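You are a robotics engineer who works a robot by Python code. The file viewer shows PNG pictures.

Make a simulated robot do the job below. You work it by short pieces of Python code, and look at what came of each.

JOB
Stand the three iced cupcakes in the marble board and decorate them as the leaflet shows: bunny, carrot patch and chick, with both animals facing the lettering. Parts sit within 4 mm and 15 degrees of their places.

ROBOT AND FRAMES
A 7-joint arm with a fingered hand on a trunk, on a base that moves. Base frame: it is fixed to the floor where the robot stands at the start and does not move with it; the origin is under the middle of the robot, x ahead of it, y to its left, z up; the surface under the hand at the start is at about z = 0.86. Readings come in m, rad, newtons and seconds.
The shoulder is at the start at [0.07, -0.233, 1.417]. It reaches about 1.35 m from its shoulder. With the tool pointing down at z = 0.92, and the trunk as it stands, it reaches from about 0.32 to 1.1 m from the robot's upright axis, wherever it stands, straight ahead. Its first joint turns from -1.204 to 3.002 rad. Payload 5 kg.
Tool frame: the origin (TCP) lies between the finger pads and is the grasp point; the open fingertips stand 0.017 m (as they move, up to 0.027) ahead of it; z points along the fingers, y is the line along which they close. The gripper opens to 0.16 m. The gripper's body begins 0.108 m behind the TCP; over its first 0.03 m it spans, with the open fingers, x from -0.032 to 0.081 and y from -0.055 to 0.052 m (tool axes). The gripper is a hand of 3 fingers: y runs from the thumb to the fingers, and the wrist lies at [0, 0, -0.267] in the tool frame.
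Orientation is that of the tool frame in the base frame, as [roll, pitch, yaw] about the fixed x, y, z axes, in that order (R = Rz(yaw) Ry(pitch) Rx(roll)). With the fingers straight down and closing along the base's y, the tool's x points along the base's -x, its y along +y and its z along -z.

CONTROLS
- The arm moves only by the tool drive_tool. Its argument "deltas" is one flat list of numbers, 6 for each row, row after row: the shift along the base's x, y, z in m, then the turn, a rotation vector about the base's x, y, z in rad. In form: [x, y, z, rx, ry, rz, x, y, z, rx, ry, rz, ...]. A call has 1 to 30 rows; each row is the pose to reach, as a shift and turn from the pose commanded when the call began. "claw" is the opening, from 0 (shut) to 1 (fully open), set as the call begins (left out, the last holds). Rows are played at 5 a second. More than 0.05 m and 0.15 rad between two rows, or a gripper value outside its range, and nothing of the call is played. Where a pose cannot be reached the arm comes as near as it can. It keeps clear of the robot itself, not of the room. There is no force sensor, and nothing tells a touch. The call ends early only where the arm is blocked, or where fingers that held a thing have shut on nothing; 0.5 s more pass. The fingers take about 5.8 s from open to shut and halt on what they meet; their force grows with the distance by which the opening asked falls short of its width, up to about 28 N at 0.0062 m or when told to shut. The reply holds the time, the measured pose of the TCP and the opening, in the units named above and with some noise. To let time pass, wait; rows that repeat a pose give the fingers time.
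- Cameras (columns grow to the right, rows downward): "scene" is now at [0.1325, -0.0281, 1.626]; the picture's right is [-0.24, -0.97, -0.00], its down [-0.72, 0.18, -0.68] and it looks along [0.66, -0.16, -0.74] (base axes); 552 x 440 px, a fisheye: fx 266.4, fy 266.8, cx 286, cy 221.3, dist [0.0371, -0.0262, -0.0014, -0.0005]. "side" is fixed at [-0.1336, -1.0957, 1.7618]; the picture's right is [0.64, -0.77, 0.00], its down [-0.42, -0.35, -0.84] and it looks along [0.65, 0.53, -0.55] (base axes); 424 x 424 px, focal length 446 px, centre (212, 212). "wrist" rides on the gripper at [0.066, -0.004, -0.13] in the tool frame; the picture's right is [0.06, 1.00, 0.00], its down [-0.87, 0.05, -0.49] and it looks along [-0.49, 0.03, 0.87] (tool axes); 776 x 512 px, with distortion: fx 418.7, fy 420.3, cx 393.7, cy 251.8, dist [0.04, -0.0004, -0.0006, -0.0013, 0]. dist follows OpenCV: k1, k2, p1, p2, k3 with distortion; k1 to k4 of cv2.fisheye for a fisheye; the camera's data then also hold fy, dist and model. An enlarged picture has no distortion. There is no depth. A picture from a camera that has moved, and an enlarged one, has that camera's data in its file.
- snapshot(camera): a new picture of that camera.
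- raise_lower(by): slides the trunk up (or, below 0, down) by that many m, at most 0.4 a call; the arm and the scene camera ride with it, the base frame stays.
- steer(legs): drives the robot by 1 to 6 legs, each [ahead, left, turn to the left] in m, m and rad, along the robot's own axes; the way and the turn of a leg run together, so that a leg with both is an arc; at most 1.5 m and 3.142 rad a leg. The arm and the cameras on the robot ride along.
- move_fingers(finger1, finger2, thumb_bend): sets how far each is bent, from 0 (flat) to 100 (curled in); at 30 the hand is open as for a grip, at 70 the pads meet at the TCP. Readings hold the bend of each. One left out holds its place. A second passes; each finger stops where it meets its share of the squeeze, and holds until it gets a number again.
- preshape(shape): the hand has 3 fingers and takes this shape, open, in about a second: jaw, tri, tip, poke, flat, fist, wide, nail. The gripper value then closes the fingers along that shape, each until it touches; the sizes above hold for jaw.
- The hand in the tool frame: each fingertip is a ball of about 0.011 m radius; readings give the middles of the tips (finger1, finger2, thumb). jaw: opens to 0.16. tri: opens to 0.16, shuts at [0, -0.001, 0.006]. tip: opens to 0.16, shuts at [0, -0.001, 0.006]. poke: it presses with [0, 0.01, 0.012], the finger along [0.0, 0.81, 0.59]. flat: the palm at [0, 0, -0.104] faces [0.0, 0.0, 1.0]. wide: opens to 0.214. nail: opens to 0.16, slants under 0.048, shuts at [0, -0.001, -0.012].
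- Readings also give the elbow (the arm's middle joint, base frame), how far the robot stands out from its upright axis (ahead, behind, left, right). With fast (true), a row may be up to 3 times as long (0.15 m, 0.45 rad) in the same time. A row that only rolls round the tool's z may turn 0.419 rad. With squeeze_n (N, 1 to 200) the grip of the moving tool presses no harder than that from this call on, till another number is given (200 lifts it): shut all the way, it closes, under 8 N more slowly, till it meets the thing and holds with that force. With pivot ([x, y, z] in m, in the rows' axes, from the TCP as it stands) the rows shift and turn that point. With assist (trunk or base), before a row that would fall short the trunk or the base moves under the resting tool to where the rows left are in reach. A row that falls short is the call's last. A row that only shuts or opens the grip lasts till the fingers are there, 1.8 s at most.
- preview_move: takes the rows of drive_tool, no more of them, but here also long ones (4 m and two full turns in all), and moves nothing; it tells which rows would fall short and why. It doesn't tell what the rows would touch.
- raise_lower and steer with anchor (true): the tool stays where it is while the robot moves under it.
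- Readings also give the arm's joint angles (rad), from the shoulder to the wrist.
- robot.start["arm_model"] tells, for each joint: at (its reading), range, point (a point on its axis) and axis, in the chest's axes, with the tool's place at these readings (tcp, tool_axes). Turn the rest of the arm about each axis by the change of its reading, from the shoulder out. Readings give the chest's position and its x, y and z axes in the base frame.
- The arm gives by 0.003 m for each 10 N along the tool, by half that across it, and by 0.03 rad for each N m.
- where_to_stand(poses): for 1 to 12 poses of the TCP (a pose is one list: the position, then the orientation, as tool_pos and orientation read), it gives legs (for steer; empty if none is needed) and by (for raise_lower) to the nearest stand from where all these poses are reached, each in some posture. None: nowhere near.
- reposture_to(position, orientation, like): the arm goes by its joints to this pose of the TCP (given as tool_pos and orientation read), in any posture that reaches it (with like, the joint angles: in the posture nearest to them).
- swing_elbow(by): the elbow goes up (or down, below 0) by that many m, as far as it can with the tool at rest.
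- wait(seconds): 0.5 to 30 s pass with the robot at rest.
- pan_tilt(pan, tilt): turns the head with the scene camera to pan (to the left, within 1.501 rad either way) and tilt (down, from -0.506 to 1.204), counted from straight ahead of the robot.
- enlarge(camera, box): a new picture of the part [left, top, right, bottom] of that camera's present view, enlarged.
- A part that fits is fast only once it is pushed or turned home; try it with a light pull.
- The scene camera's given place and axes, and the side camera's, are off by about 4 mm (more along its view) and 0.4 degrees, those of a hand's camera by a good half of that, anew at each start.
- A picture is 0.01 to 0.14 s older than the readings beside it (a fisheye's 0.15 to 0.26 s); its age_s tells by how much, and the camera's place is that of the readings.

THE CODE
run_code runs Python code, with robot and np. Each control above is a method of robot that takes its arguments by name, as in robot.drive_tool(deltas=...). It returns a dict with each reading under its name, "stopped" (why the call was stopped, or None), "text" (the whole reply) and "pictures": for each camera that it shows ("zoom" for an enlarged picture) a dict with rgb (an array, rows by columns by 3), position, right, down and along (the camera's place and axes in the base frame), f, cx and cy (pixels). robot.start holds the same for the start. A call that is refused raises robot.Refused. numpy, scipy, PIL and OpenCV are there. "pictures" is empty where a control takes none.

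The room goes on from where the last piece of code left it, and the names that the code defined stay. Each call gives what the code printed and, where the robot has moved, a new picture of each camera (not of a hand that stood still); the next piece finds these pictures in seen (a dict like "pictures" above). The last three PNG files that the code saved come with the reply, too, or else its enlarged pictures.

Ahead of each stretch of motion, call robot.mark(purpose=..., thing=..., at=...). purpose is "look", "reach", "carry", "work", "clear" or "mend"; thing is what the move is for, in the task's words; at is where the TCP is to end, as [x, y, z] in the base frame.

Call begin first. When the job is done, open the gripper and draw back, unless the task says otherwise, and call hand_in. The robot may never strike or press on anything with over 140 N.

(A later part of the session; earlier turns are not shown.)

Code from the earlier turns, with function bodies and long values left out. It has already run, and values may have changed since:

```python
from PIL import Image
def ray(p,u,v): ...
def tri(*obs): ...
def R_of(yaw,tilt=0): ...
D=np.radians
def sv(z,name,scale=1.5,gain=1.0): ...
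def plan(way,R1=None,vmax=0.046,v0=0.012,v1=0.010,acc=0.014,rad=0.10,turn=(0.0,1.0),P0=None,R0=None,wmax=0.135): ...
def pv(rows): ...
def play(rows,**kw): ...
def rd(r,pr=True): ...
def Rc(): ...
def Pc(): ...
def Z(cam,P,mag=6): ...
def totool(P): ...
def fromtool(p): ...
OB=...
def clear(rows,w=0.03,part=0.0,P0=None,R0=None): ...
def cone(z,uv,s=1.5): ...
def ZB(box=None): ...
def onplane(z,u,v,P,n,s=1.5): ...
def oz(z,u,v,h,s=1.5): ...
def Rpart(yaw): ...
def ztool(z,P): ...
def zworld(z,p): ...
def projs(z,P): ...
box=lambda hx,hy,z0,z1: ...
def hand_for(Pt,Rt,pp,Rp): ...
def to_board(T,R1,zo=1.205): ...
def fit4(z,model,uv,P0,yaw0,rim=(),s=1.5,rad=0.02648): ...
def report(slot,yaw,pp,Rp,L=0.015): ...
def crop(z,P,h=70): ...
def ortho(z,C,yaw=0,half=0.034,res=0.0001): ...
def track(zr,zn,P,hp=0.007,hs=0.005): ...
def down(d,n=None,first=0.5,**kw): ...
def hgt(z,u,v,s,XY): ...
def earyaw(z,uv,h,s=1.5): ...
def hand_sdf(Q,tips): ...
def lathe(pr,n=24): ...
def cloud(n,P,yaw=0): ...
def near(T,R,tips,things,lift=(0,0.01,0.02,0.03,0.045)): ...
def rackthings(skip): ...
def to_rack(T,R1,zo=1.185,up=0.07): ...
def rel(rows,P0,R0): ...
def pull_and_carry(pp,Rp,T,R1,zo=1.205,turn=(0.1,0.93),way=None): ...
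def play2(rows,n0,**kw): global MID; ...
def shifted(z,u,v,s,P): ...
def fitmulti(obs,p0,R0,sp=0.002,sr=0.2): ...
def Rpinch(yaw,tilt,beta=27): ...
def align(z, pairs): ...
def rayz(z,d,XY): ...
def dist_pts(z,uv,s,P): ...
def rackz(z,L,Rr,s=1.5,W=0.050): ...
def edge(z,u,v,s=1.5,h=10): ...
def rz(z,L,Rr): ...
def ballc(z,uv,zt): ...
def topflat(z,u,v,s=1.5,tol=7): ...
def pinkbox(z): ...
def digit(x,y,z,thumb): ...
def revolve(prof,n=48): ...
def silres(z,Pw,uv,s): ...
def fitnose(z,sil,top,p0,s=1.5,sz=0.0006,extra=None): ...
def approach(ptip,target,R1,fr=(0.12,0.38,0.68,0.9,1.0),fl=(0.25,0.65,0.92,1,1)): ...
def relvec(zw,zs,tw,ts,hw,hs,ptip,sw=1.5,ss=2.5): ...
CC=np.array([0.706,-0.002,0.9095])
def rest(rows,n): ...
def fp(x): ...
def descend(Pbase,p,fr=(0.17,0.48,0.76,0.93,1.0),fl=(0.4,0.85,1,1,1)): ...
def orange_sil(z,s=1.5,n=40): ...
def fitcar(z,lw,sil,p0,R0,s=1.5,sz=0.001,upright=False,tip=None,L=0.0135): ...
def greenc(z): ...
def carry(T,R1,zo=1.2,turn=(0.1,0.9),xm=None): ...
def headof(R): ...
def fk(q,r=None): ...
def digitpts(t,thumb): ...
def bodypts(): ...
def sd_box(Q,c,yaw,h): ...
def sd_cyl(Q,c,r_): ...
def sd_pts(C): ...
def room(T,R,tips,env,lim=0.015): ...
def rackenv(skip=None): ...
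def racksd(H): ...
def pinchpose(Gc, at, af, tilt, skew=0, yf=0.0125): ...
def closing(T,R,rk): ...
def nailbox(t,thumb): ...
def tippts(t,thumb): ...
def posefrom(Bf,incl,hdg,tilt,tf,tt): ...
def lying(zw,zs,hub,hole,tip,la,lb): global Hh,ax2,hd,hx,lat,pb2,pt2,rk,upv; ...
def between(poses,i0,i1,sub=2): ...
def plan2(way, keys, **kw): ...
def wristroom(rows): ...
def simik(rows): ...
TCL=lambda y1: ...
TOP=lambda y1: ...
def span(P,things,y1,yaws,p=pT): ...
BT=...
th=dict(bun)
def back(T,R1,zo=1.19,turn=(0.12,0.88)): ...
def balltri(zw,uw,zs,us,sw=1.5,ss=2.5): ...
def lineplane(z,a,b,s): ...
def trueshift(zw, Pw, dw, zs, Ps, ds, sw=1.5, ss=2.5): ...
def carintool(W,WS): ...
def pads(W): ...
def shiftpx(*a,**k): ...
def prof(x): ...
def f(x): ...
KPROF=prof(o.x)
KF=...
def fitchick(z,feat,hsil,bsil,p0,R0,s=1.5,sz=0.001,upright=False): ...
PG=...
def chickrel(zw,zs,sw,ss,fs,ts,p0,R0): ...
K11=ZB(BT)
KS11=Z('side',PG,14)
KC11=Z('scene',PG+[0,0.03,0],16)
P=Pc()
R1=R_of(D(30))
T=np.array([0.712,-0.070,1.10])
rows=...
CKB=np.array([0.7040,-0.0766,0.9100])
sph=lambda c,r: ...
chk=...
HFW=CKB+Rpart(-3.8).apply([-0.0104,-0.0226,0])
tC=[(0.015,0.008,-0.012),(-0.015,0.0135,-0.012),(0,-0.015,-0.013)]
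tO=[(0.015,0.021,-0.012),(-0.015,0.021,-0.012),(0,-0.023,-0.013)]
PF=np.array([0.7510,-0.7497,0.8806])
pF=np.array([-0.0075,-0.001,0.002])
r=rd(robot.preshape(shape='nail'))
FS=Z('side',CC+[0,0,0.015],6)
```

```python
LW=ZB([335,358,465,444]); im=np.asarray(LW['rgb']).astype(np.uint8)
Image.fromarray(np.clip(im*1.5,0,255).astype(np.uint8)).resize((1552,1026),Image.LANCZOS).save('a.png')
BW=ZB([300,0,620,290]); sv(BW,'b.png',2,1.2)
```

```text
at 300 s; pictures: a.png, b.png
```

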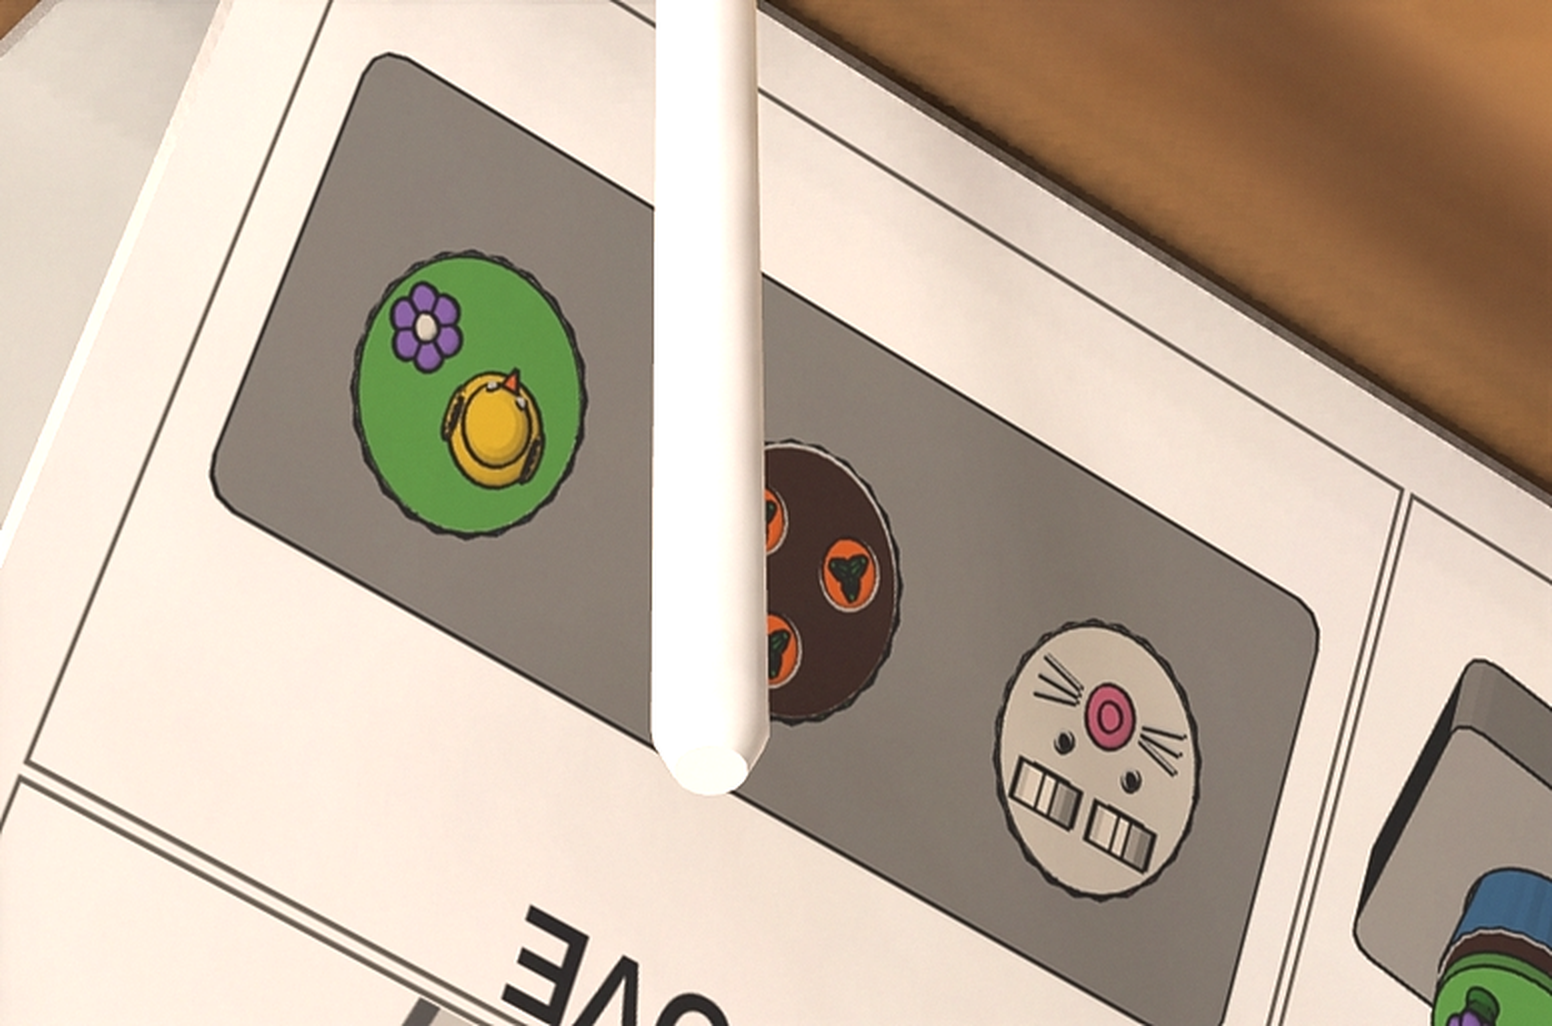

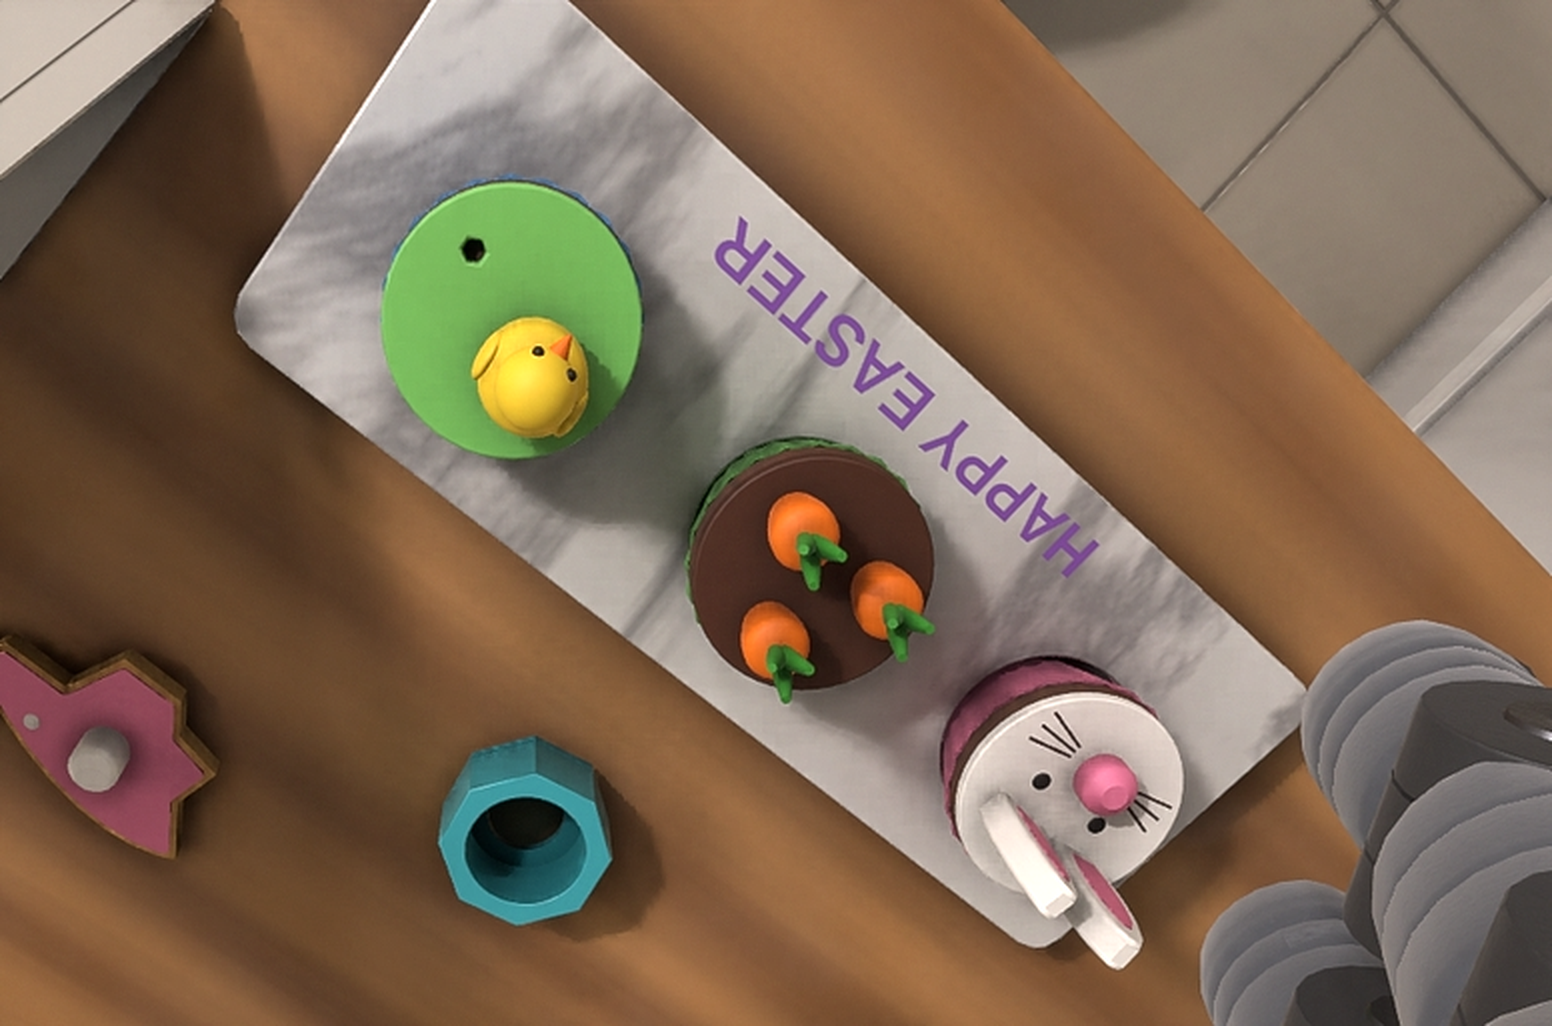

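```python
R1=R_of(D(36)); T=PF-R1.apply(pF)+[0,0,0.021]
way=[[0.735,-0.075,1.19],[0.765,-0.42,1.19],[T[0]-0.01,T[1]+0.02,1.185],[T[0],T[1],1.06],T]
rows=plan(way,R1,rad=0.08,turn=(0.1,0.85),v0=0.008,v1=0.008,vmax=0.049,acc=0.017); print(len(rows)); t=pv(rows)
c=clear(rows,lambda ti:max(0.06,0.16-max(0,ti-1)*0.2*0.0275))
if 'fall short: row' not in t and c>0.02:
    play(rows,claw=0.14,squeeze_n=200)
    G1=ZB(BT); sv(G1,'a.png'); PFS=PF+[0,0,0.012]; GS1=Z('side',PFS,10); sv(GS1,'b.png',2.5); print(Pc(),totool(PF))
```

```text
23
23 rows: every row is in reach
clearance {'syr': 0.045, 'cupl': 0.312, 'plunger': 0.216, 'barrel': 0.121}
stopped None t 304.8 pos [ 0.7441 -0.7535  0.9046] ori [-3.14  -0.005 -2.512] w 0.0224
   q [ 1.543  1.162 -2.117  1.785 -1.016 -0.136 -0.25 ] elbow [ 0.412  -0.8809  1.4968] base [0.25, -0.0922, -0.206] chest [0.2527, -0.1021, 1.5253]
   tips [[0.0146, 0.0224, -0.0123], [-0.0148, 0.0219, -0.0119], [-0.0008, -0.023, -0.0136]] bend [70.0, 70.0, 55.0]
[ 0.7435 -0.7535  0.905 ] [-0.0084 -0.0013  0.0244]
at 305 s; pictures: scene, wrist, side, a.png, b.png
```

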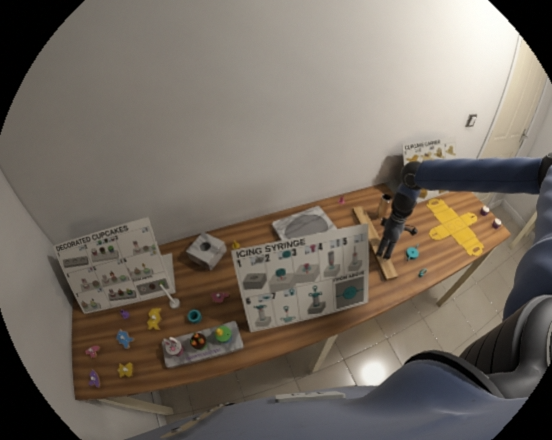

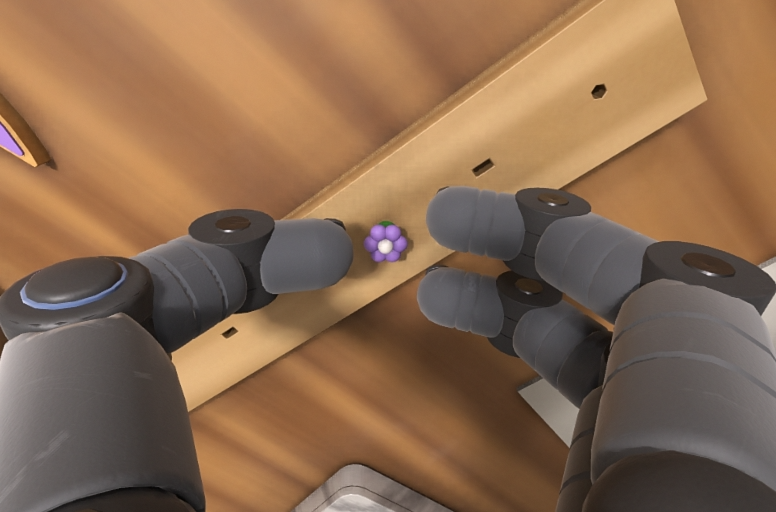

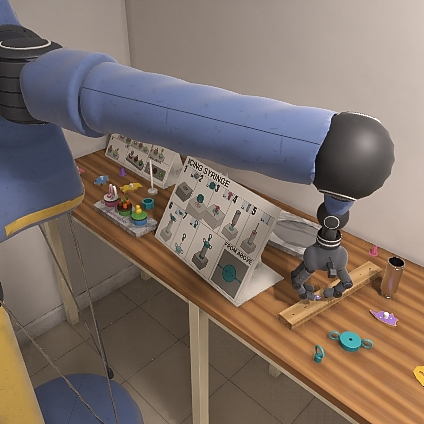

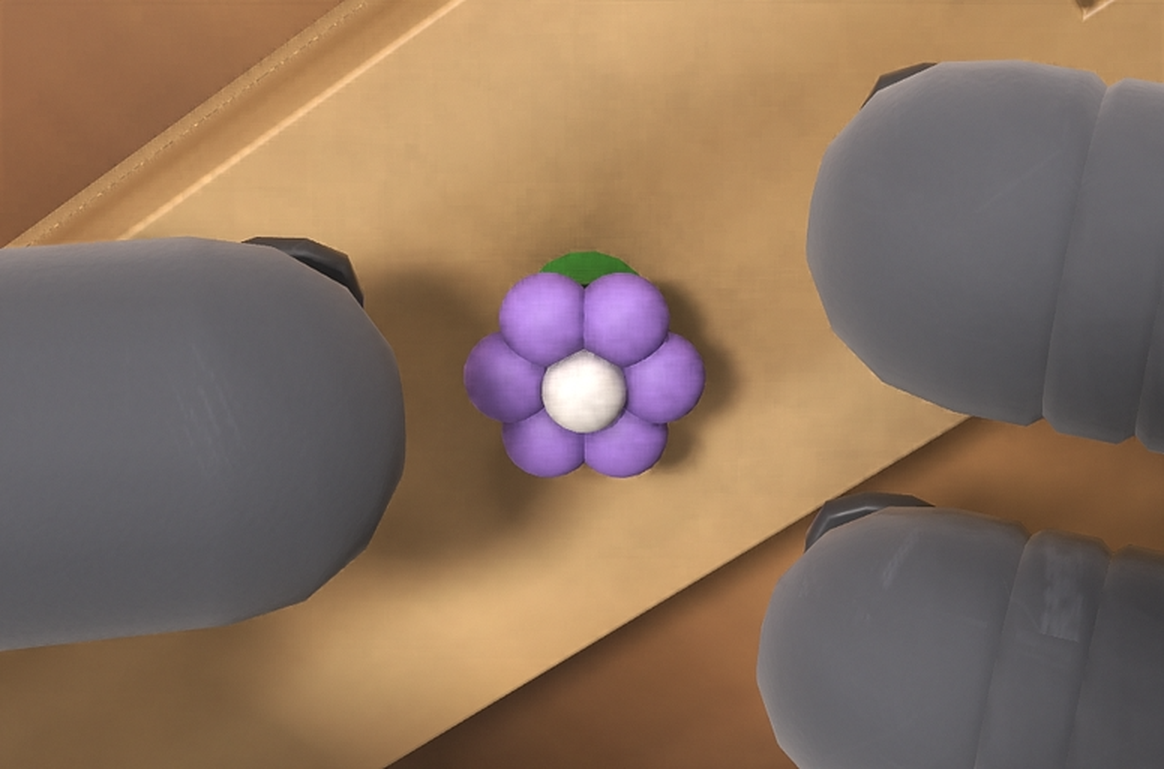

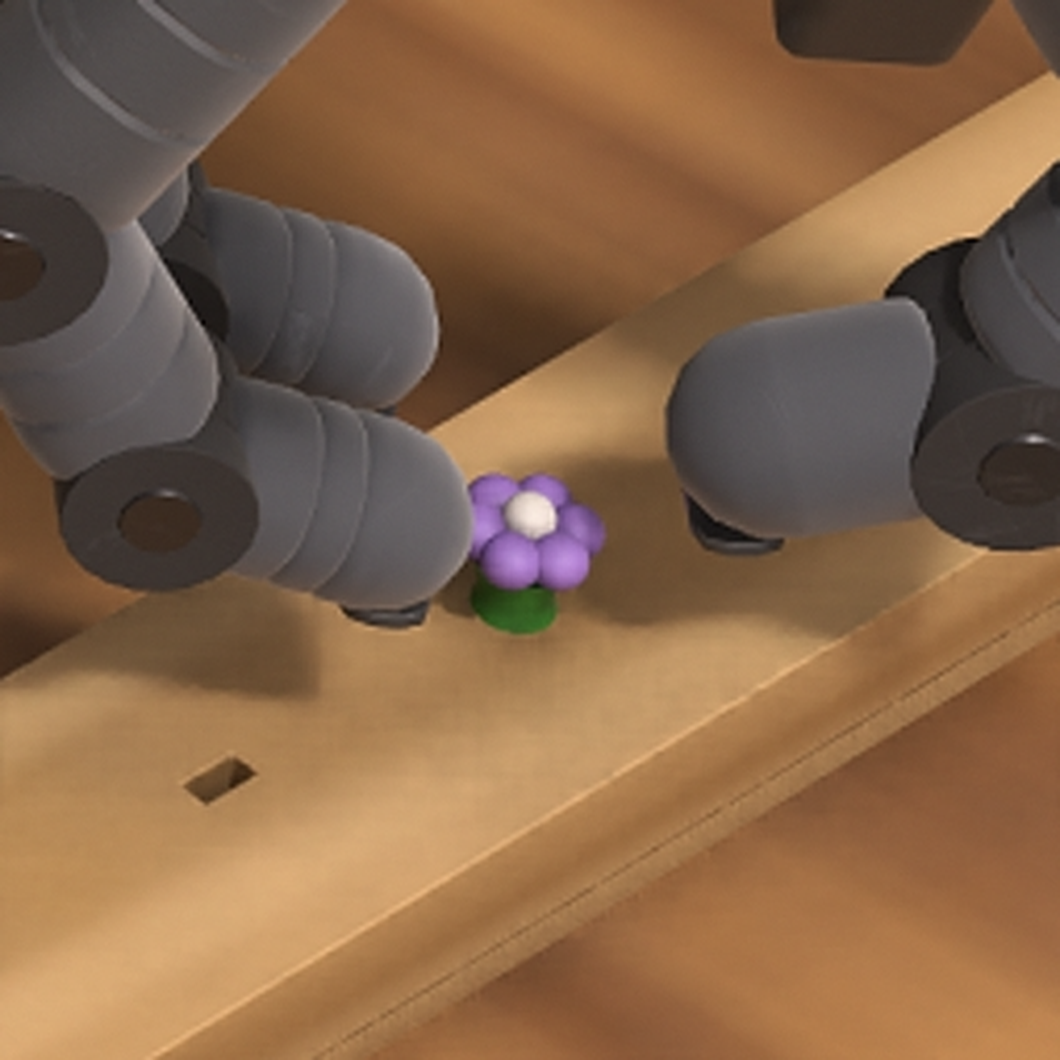

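```python
pc0=ztool(G1,oz(G1,584,391,0.8938)); print('centre',pc0*1000)
zs=align(GS1,[(fromtool(pc0),ray(GS1,532/2.5,514/2.5)[1])])
for n,w,s in (('thumb',[(300,262),(362,310),(400,380),(404,460),(368,545),(305,600)],[(720,337),(680,375),(667,430),(690,490),(735,527)]),('f2',[(860,517),(800,560),(765,620),(757,675),(778,738)],[(390,243),(425,277),(440,325),(428,370),(395,403)]),('f1',[(900,76),(850,118),(818,170),(807,245),(832,328),(882,380)],[(420,432),(458,470),(473,520),(462,565),(428,598)])):
    X,r_,e=balltri(G1,w,zs,s); print(n,totool(X)*1000,r_,e)
for n,w,s in (('thumb nail corner',(347,254),(702,547)),('f1 nail corner',(881,76),(424,625))):
    X,e=tri((G1,*w,1.5),(zs,*s,2.5)); print(n,totool(X)*1000,e*1000)
print('petal',np.linalg.norm(oz(G1,464,378,0.8912)-oz(G1,706,377,0.8912)))
NZ=Z('side',fromtool([0,-0.004,-0.002]),20); sv(NZ,'a.png',2.5,1.5)
```

```text
centre [-8.7675 -1.6397 11.1549]
align [[-0.2439 -0.3934 -0.408 ]]
thumb [ -1.6758 -24.0221  -9.5519] [np.float64(11.52), np.float64(11.33)] 0.030448367028813386
f2 [-16.2282  20.4114  -9.16  ] [np.float64(10.09), np.float64(9.96)] 0.1644793318362235
f1 [14.2237 20.7937 -9.0482] [np.float64(10.4), np.float64(10.09)] 0.05756613955374861
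thumb nail corner [  5.181  -17.1032   1.8782] [0.2325 0.2325]
f1 nail corner [19.5213 15.0335  1.5991] [0.1154 0.1154]
petal 0.017265180889094588
at 305 s; pictures: a.png
```

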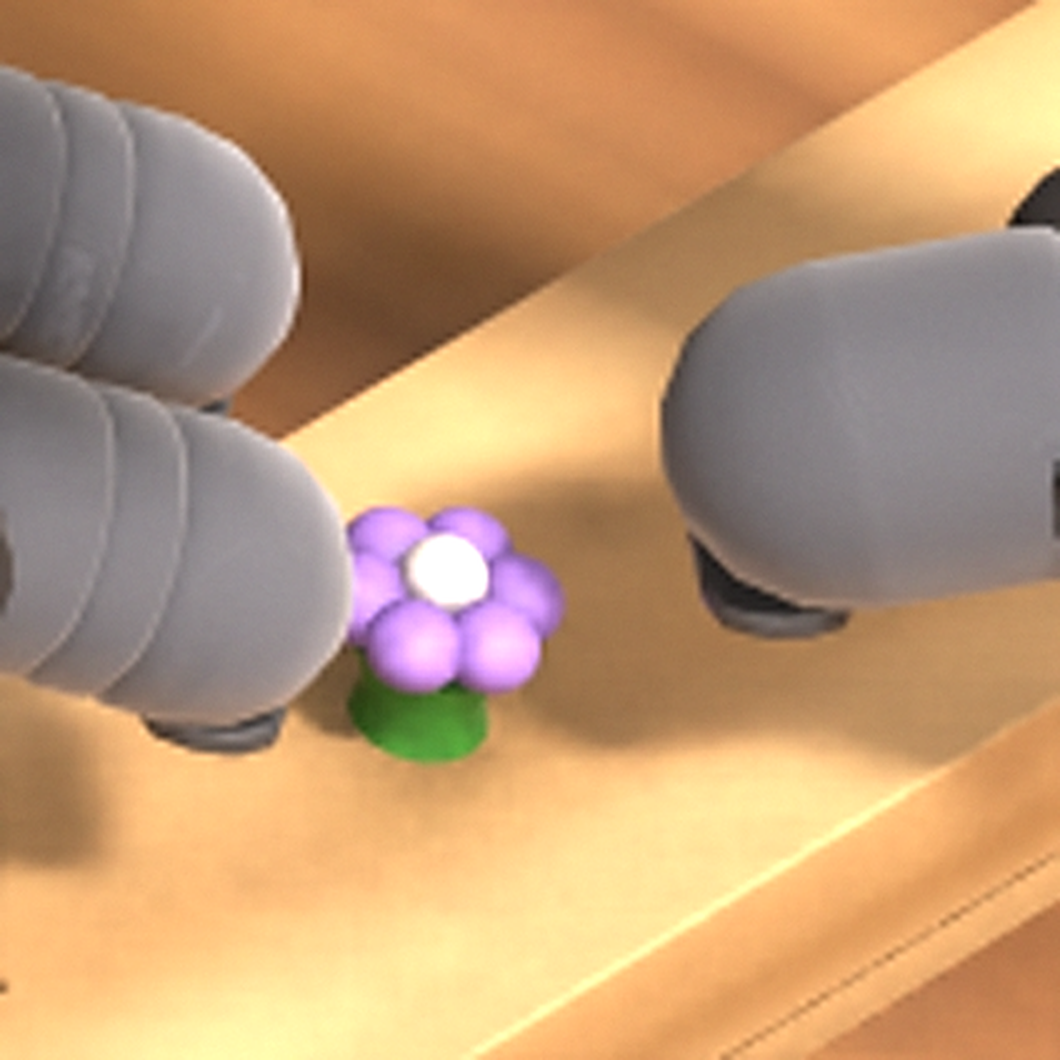

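```python
descend(fromtool(pc0),pc0+[-0.0004,0.0004,-0.0203])
BN=[300,200,470,340]
def flowerin(GS,G=None):
    b=shiftpx(GS1,GS,160,520,2.5,20,42) if False else None
G2=ZB(BN); sv(G2,'a.png'); GS2=Z('side',PFS,10); sv(GS2,'b.png',2.5,1.2); print(Pc())
```

```text
descend [ -0.1606  -0.6279 -20.2975]
stopped None t 306.3 pos [ 0.7454 -0.7515  0.8827] ori [-3.139 -0.003 -2.513] w 0.0224
   q [ 1.508  1.147 -2.119  1.761 -0.981 -0.143 -0.258] elbow [ 0.4182 -0.876   1.4882] base [0.25, -0.0921, -0.206] chest [0.2529, -0.103, 1.5239]
   tips [[0.0146, 0.0224, -0.0123], [-0.0148, 0.0219, -0.0119], [-0.0008, -0.023, -0.0136]] bend [70.0, 70.0, 55.0]
[ 0.7446 -0.7535  0.8836]
at 306 s; pictures: scene, wrist, side, a.png, b.png
```

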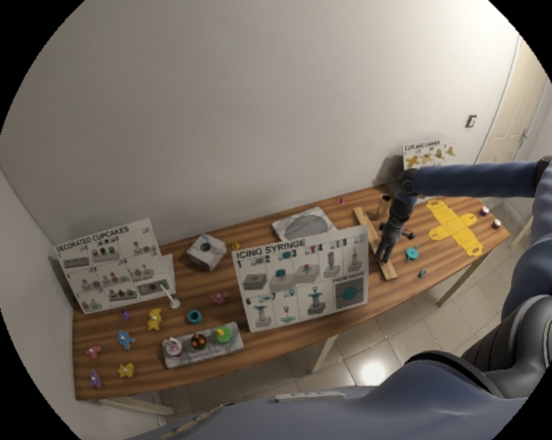

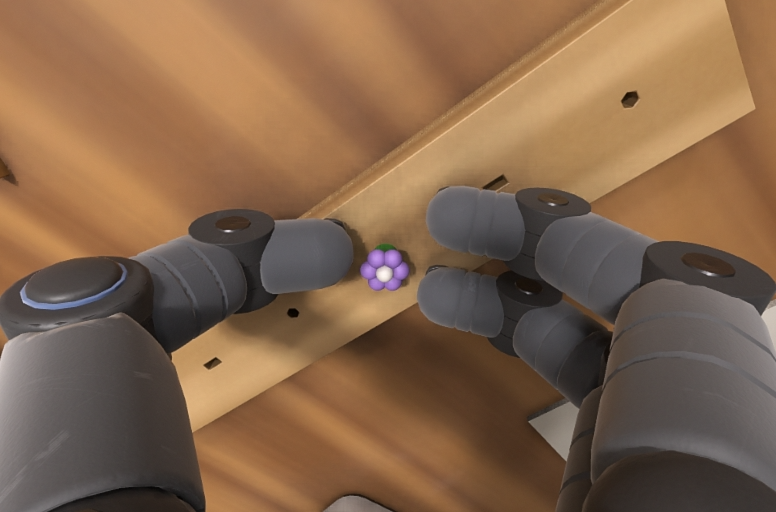

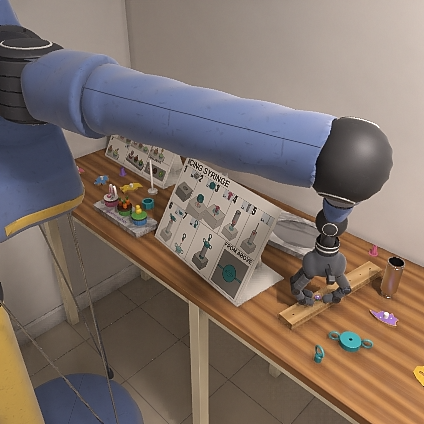

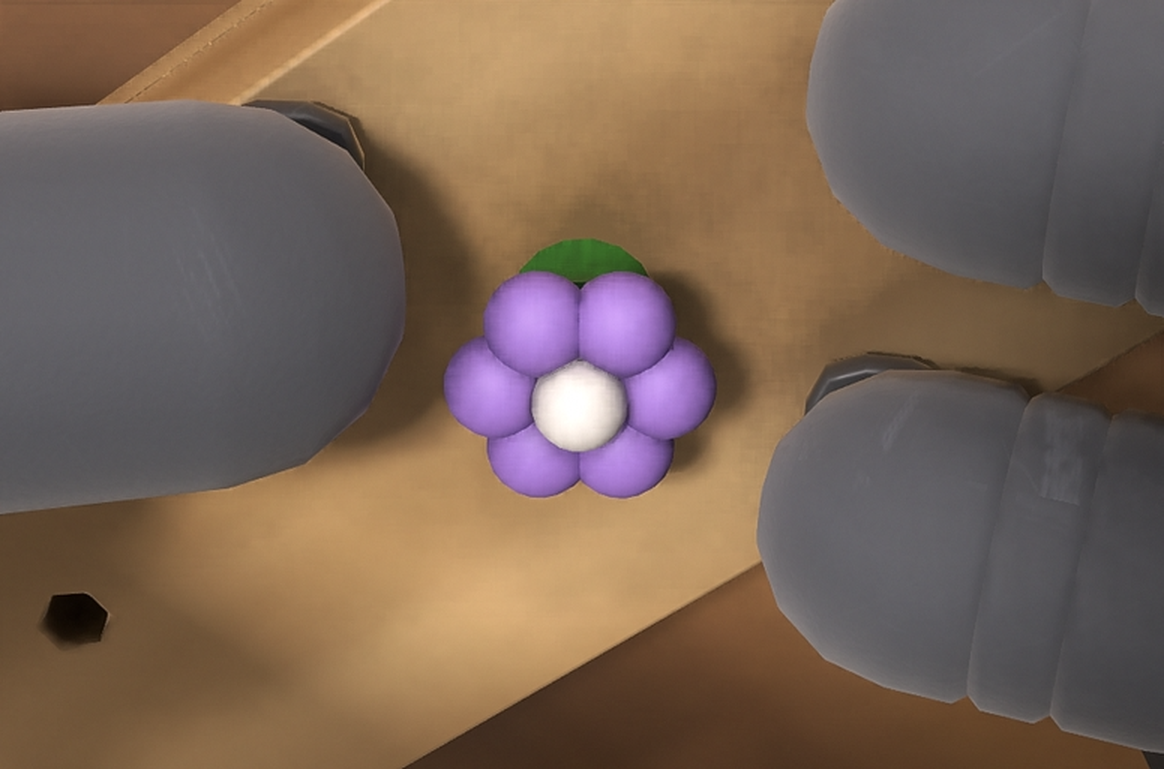

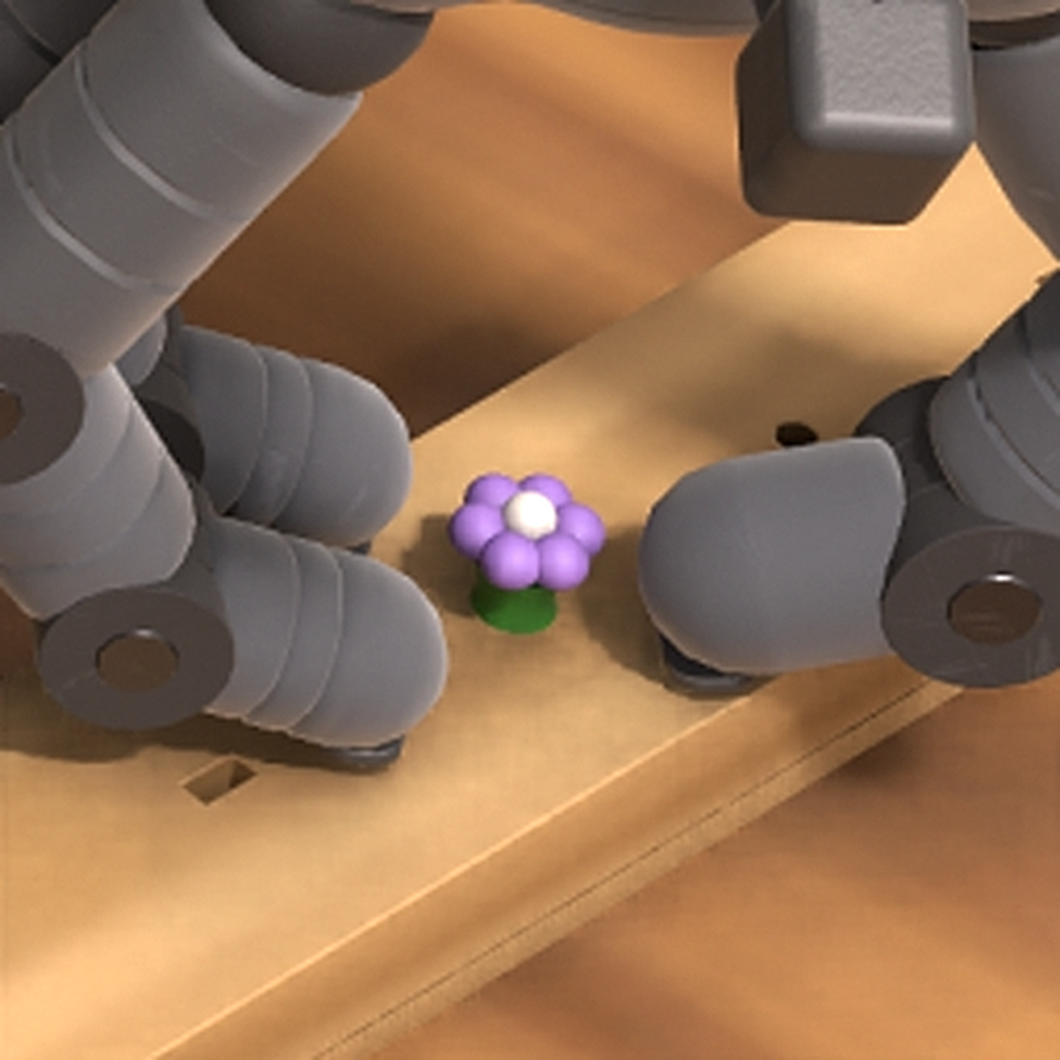

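```python
def flowerin(G,GS,w,s,sh):
    zs=align(GS,[(zworld(G,np.array(p_)/1000),cone(GS,np.array(s_)+sh,2.5)[0]) for p_,s_ in (((-1.68,-24.02,-9.55),[(720,337),(680,375),(667,430),(690,490),(735,527)]),((14.22,20.79,-9.05),[(420,432),(458,470),(473,520),(462,565),(428,598)]))])
    X,e=tri((G,*w,1.5),(zs,*s,2.5)); print('white centre in tool',ztool(G,X)*1000,e*1000); return ztool(G,X)
q=flowerin(G2,GS2,(579.5,406),(532,514),np.array([-26.5,139]))
```

```text
align [[-0.0467 -0.6101 -0.2782]
 [ 0.0012 -0.9109 -0.3705]]
white centre in tool [ -7.8689  -1.5654 -10.2077] [0.0336 0.0336]
at 306 s; pictures: none, as the robot has not moved
```

```python
d=Rc().apply([0.0010,-0.0003,-0.0004]); play([np.r_[d,0,0,0]],squeeze_n=4)
G3=ZB(BN); GS3=Z('side',PFS,10)
a=shiftpx(G2,G3,580,390,1.5,h=70,hs=40); b=shiftpx(GS2,GS3,140,660,2.5,25,15); c=shiftpx(GS2,GS3,530,530,2.5,25,15); print(a,b,c)
q=flowerin(G3,GS3,np.array([579.5,406])+a,np.array([532,514])+c,np.array([-26.5,139])+b); sv(G3,'a.png')
```

```text
stopped None t 306.8 pos [ 0.745  -0.7539  0.883 ] ori [-3.139 -0.003 -2.513] w 0.0224
   q [ 1.51   1.148 -2.119  1.761 -0.983 -0.143 -0.262] elbow [ 0.4139 -0.8756  1.4888] base [0.25, -0.0921, -0.206] chest [0.2529, -0.103, 1.5239]
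   tips [[0.0146, 0.0224, -0.0123], [-0.0148, 0.0219, -0.0119], [-0.0008, -0.023, -0.0136]] bend [70.0, 70.0, 55.0]
[13.387   8.8171] [8.66   3.4103] [ 0.1279 -0.0258]
align [[-0.1953 -0.584  -0.421 ]
 [-0.1222 -0.8422 -0.4632]]
white centre in tool [ -8.5478  -0.7121 -10.055 ] [0.014 0.014]
at 307 s; pictures: scene, wrist, side, a.png
```

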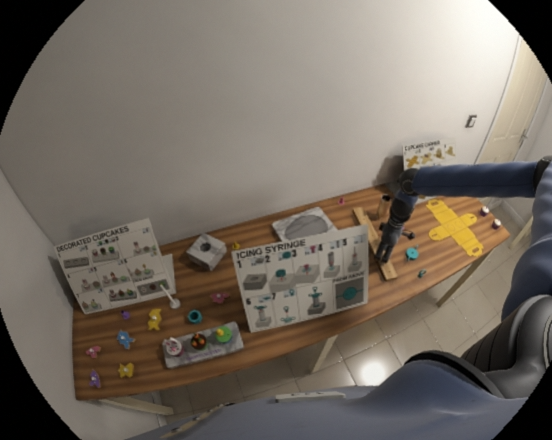

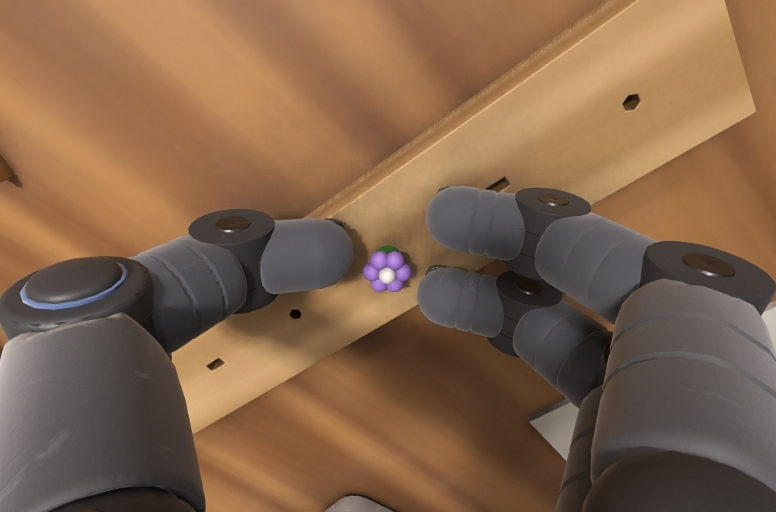

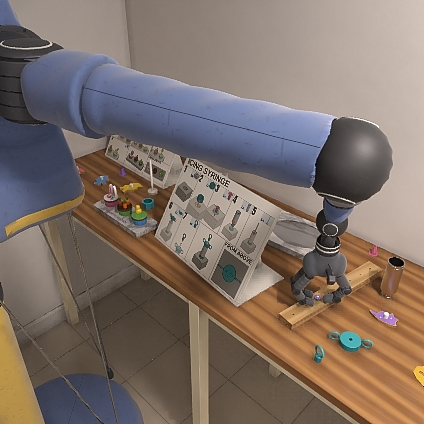

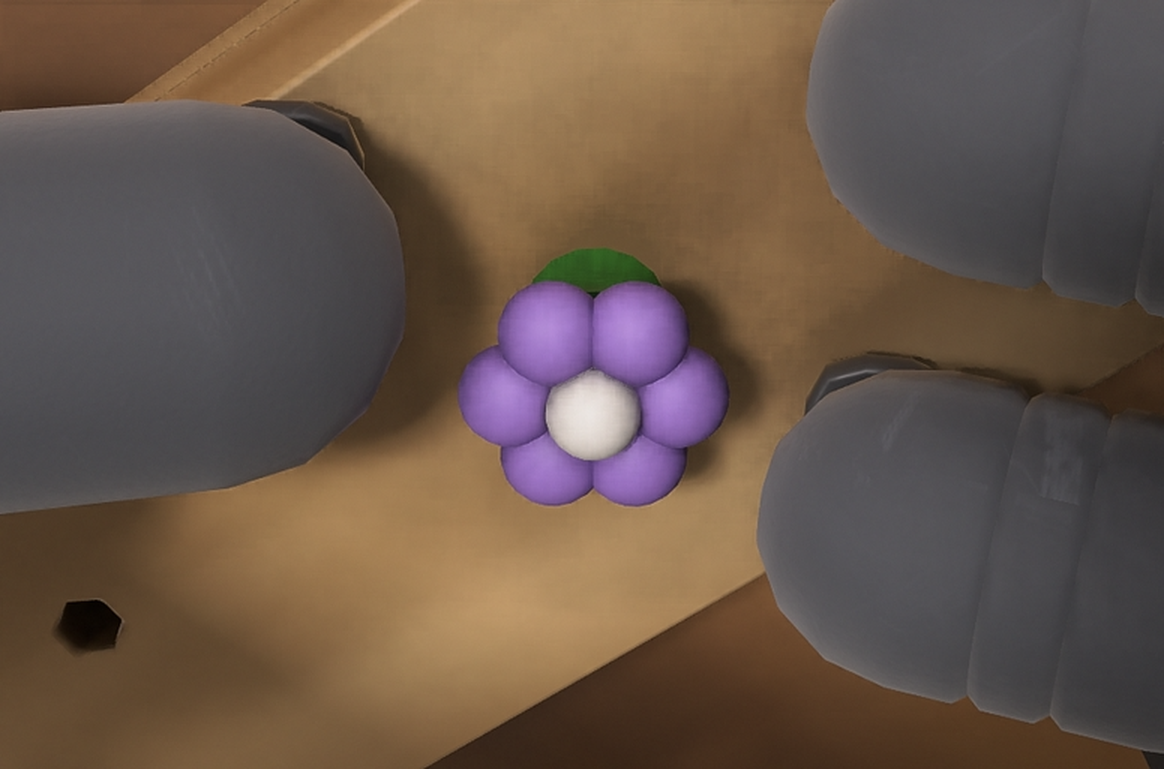

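```python
play([[0,0,0,0,0,0]],claw=0.01,squeeze_n=4)
G4=ZB(BN); GS4=Z('side',PFS,10)
print(shiftpx(G3,G4,593,400,1.5,h=50,hs=40),'side',shiftpx(GS3,GS4,530,525,2.5,14,12),'rack',shiftpx(GS3,GS4,220,782,2.5,16,12)); sv(G4,'a.png'); sv(GS4,'b.png',2.5,1.2)
```

```text
stopped None t 309.1 pos [ 0.7439 -0.7541  0.8844] ori [-3.139 -0.003 -2.513] w 0.0059
   q [ 1.51   1.15  -2.119  1.761 -0.983 -0.143 -0.262] elbow [ 0.4158 -0.8774  1.4913] base [0.25, -0.0921, -0.206] chest [0.2529, -0.103, 1.5239]
   tips [[0.0156, 0.0094, -0.0112], [-0.016, 0.0151, -0.0111], [-0.0005, -0.0167, -0.0128]] bend [75.0, 73.0, 59.0]
[-7.6226  6.5488] side [2.6598 1.4872] rack [3.0363 5.3389]
at 309 s; pictures: scene, wrist, side, a.png, b.png
```

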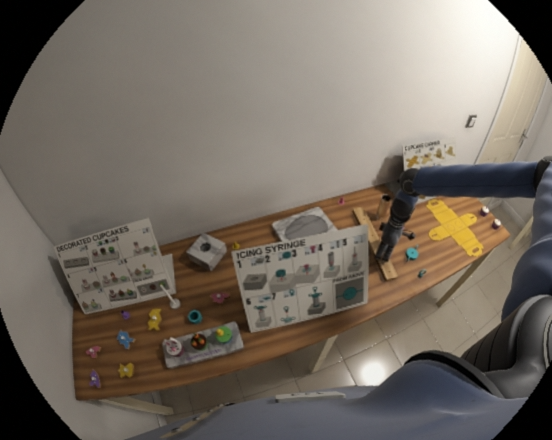

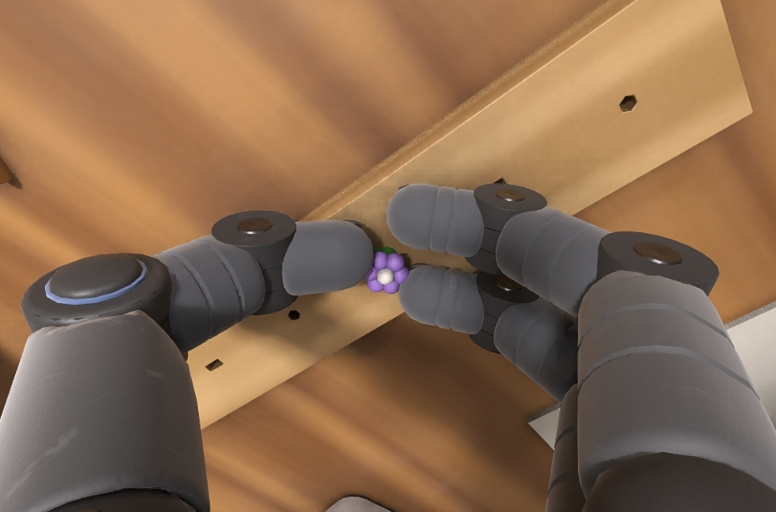

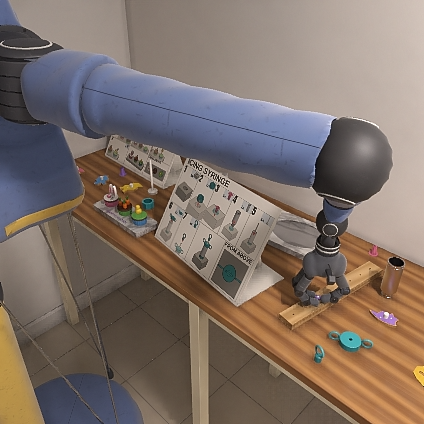

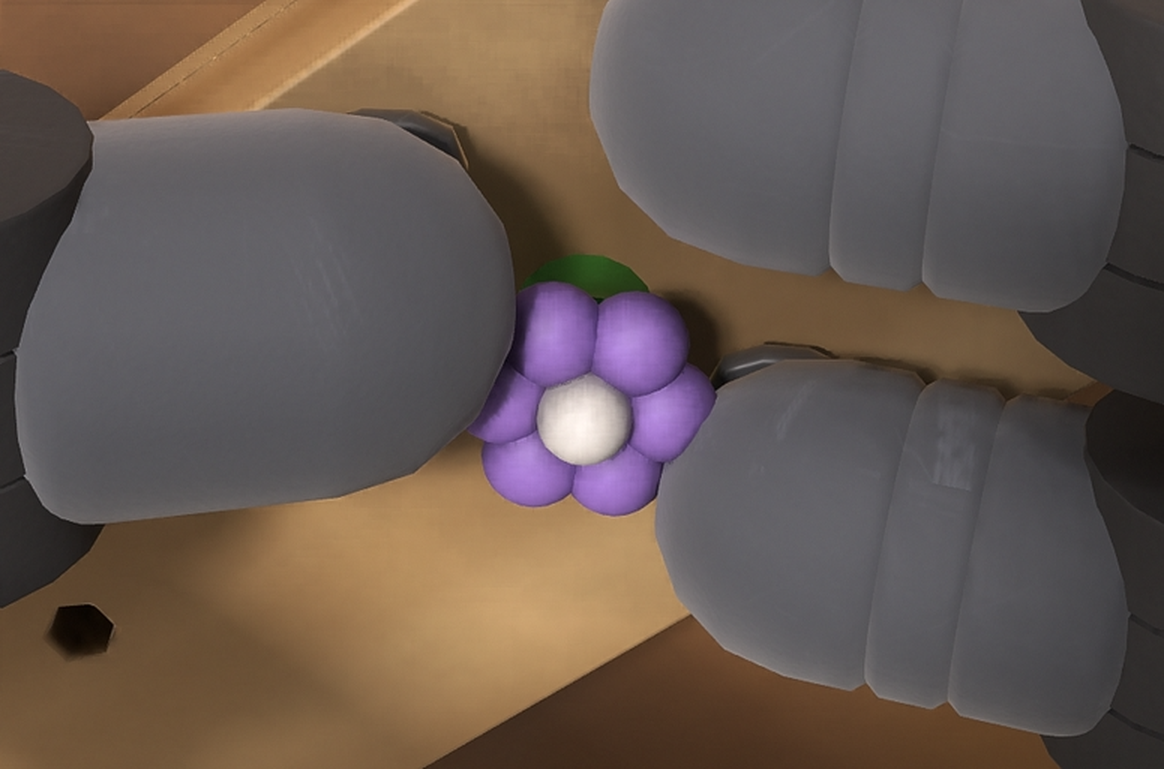

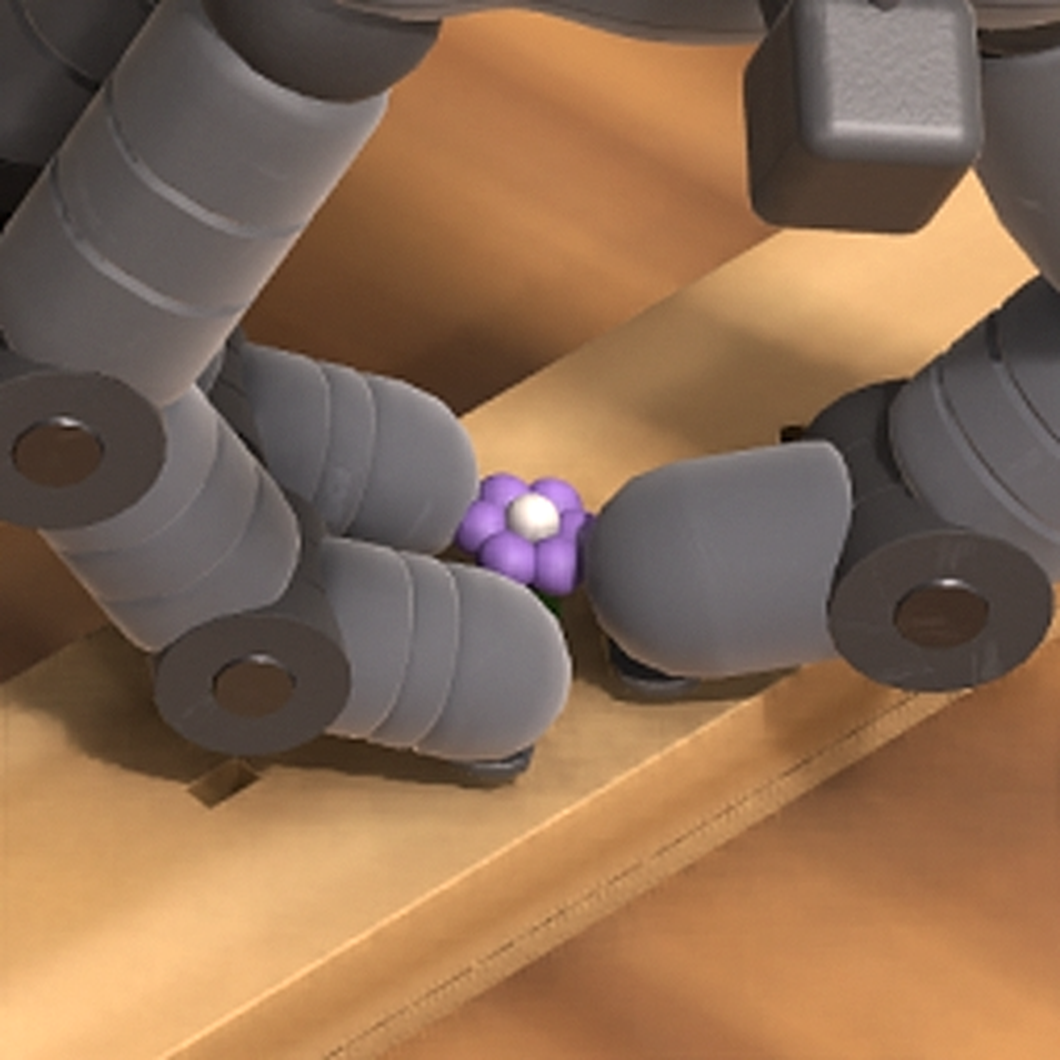

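```python
robot.mark(purpose='carry',thing='flower',at=list(map(float,HFW+[0,0,0.003]-R_of(D(100)).apply([-0.0085,-0.001,0.003]))))
play([[0,0,0.0006,0,0,0],[0,0,0.002,0,0,0],[0,0,0.0045,0,0,0],[0,0,0.007,0,0,0]])
G5=ZB(BN); GS5=Z('side',PFS,10)
print(shiftpx(G4,G5,585,405,1.5,h=50,hs=50),'side',shiftpx(GS4,GS5,533,525,2.5,14,28),'rack',shiftpx(GS4,GS5,500,900,2.5,30,14),Pc()); sv(G5,'a.png'); sv(GS5,'b.png',2.5,1.2)
```

```text
stopped None t 310.2 pos [ 0.7444 -0.7542  0.8903] ori [-3.139 -0.004 -2.513] w 0.0056
   q [ 1.518  1.155 -2.112  1.768 -0.997 -0.141 -0.26 ] elbow [ 0.4149 -0.8769  1.4915] base [0.25, -0.0921, -0.206] chest [0.2529, -0.1031, 1.5239]
   tips [[0.0156, 0.0094, -0.0112], [-0.016, 0.0151, -0.0111], [-0.0005, -0.0167, -0.0128]] bend [75.0, 73.0, 59.0]
[-1.6325 -4.935 ] side [ 16.1767 -45.5859] rack [-2.3846  7.6121] [ 0.7454 -0.755   0.8908]
at 310 s; pictures: scene, wrist, side, a.png, b.png
```

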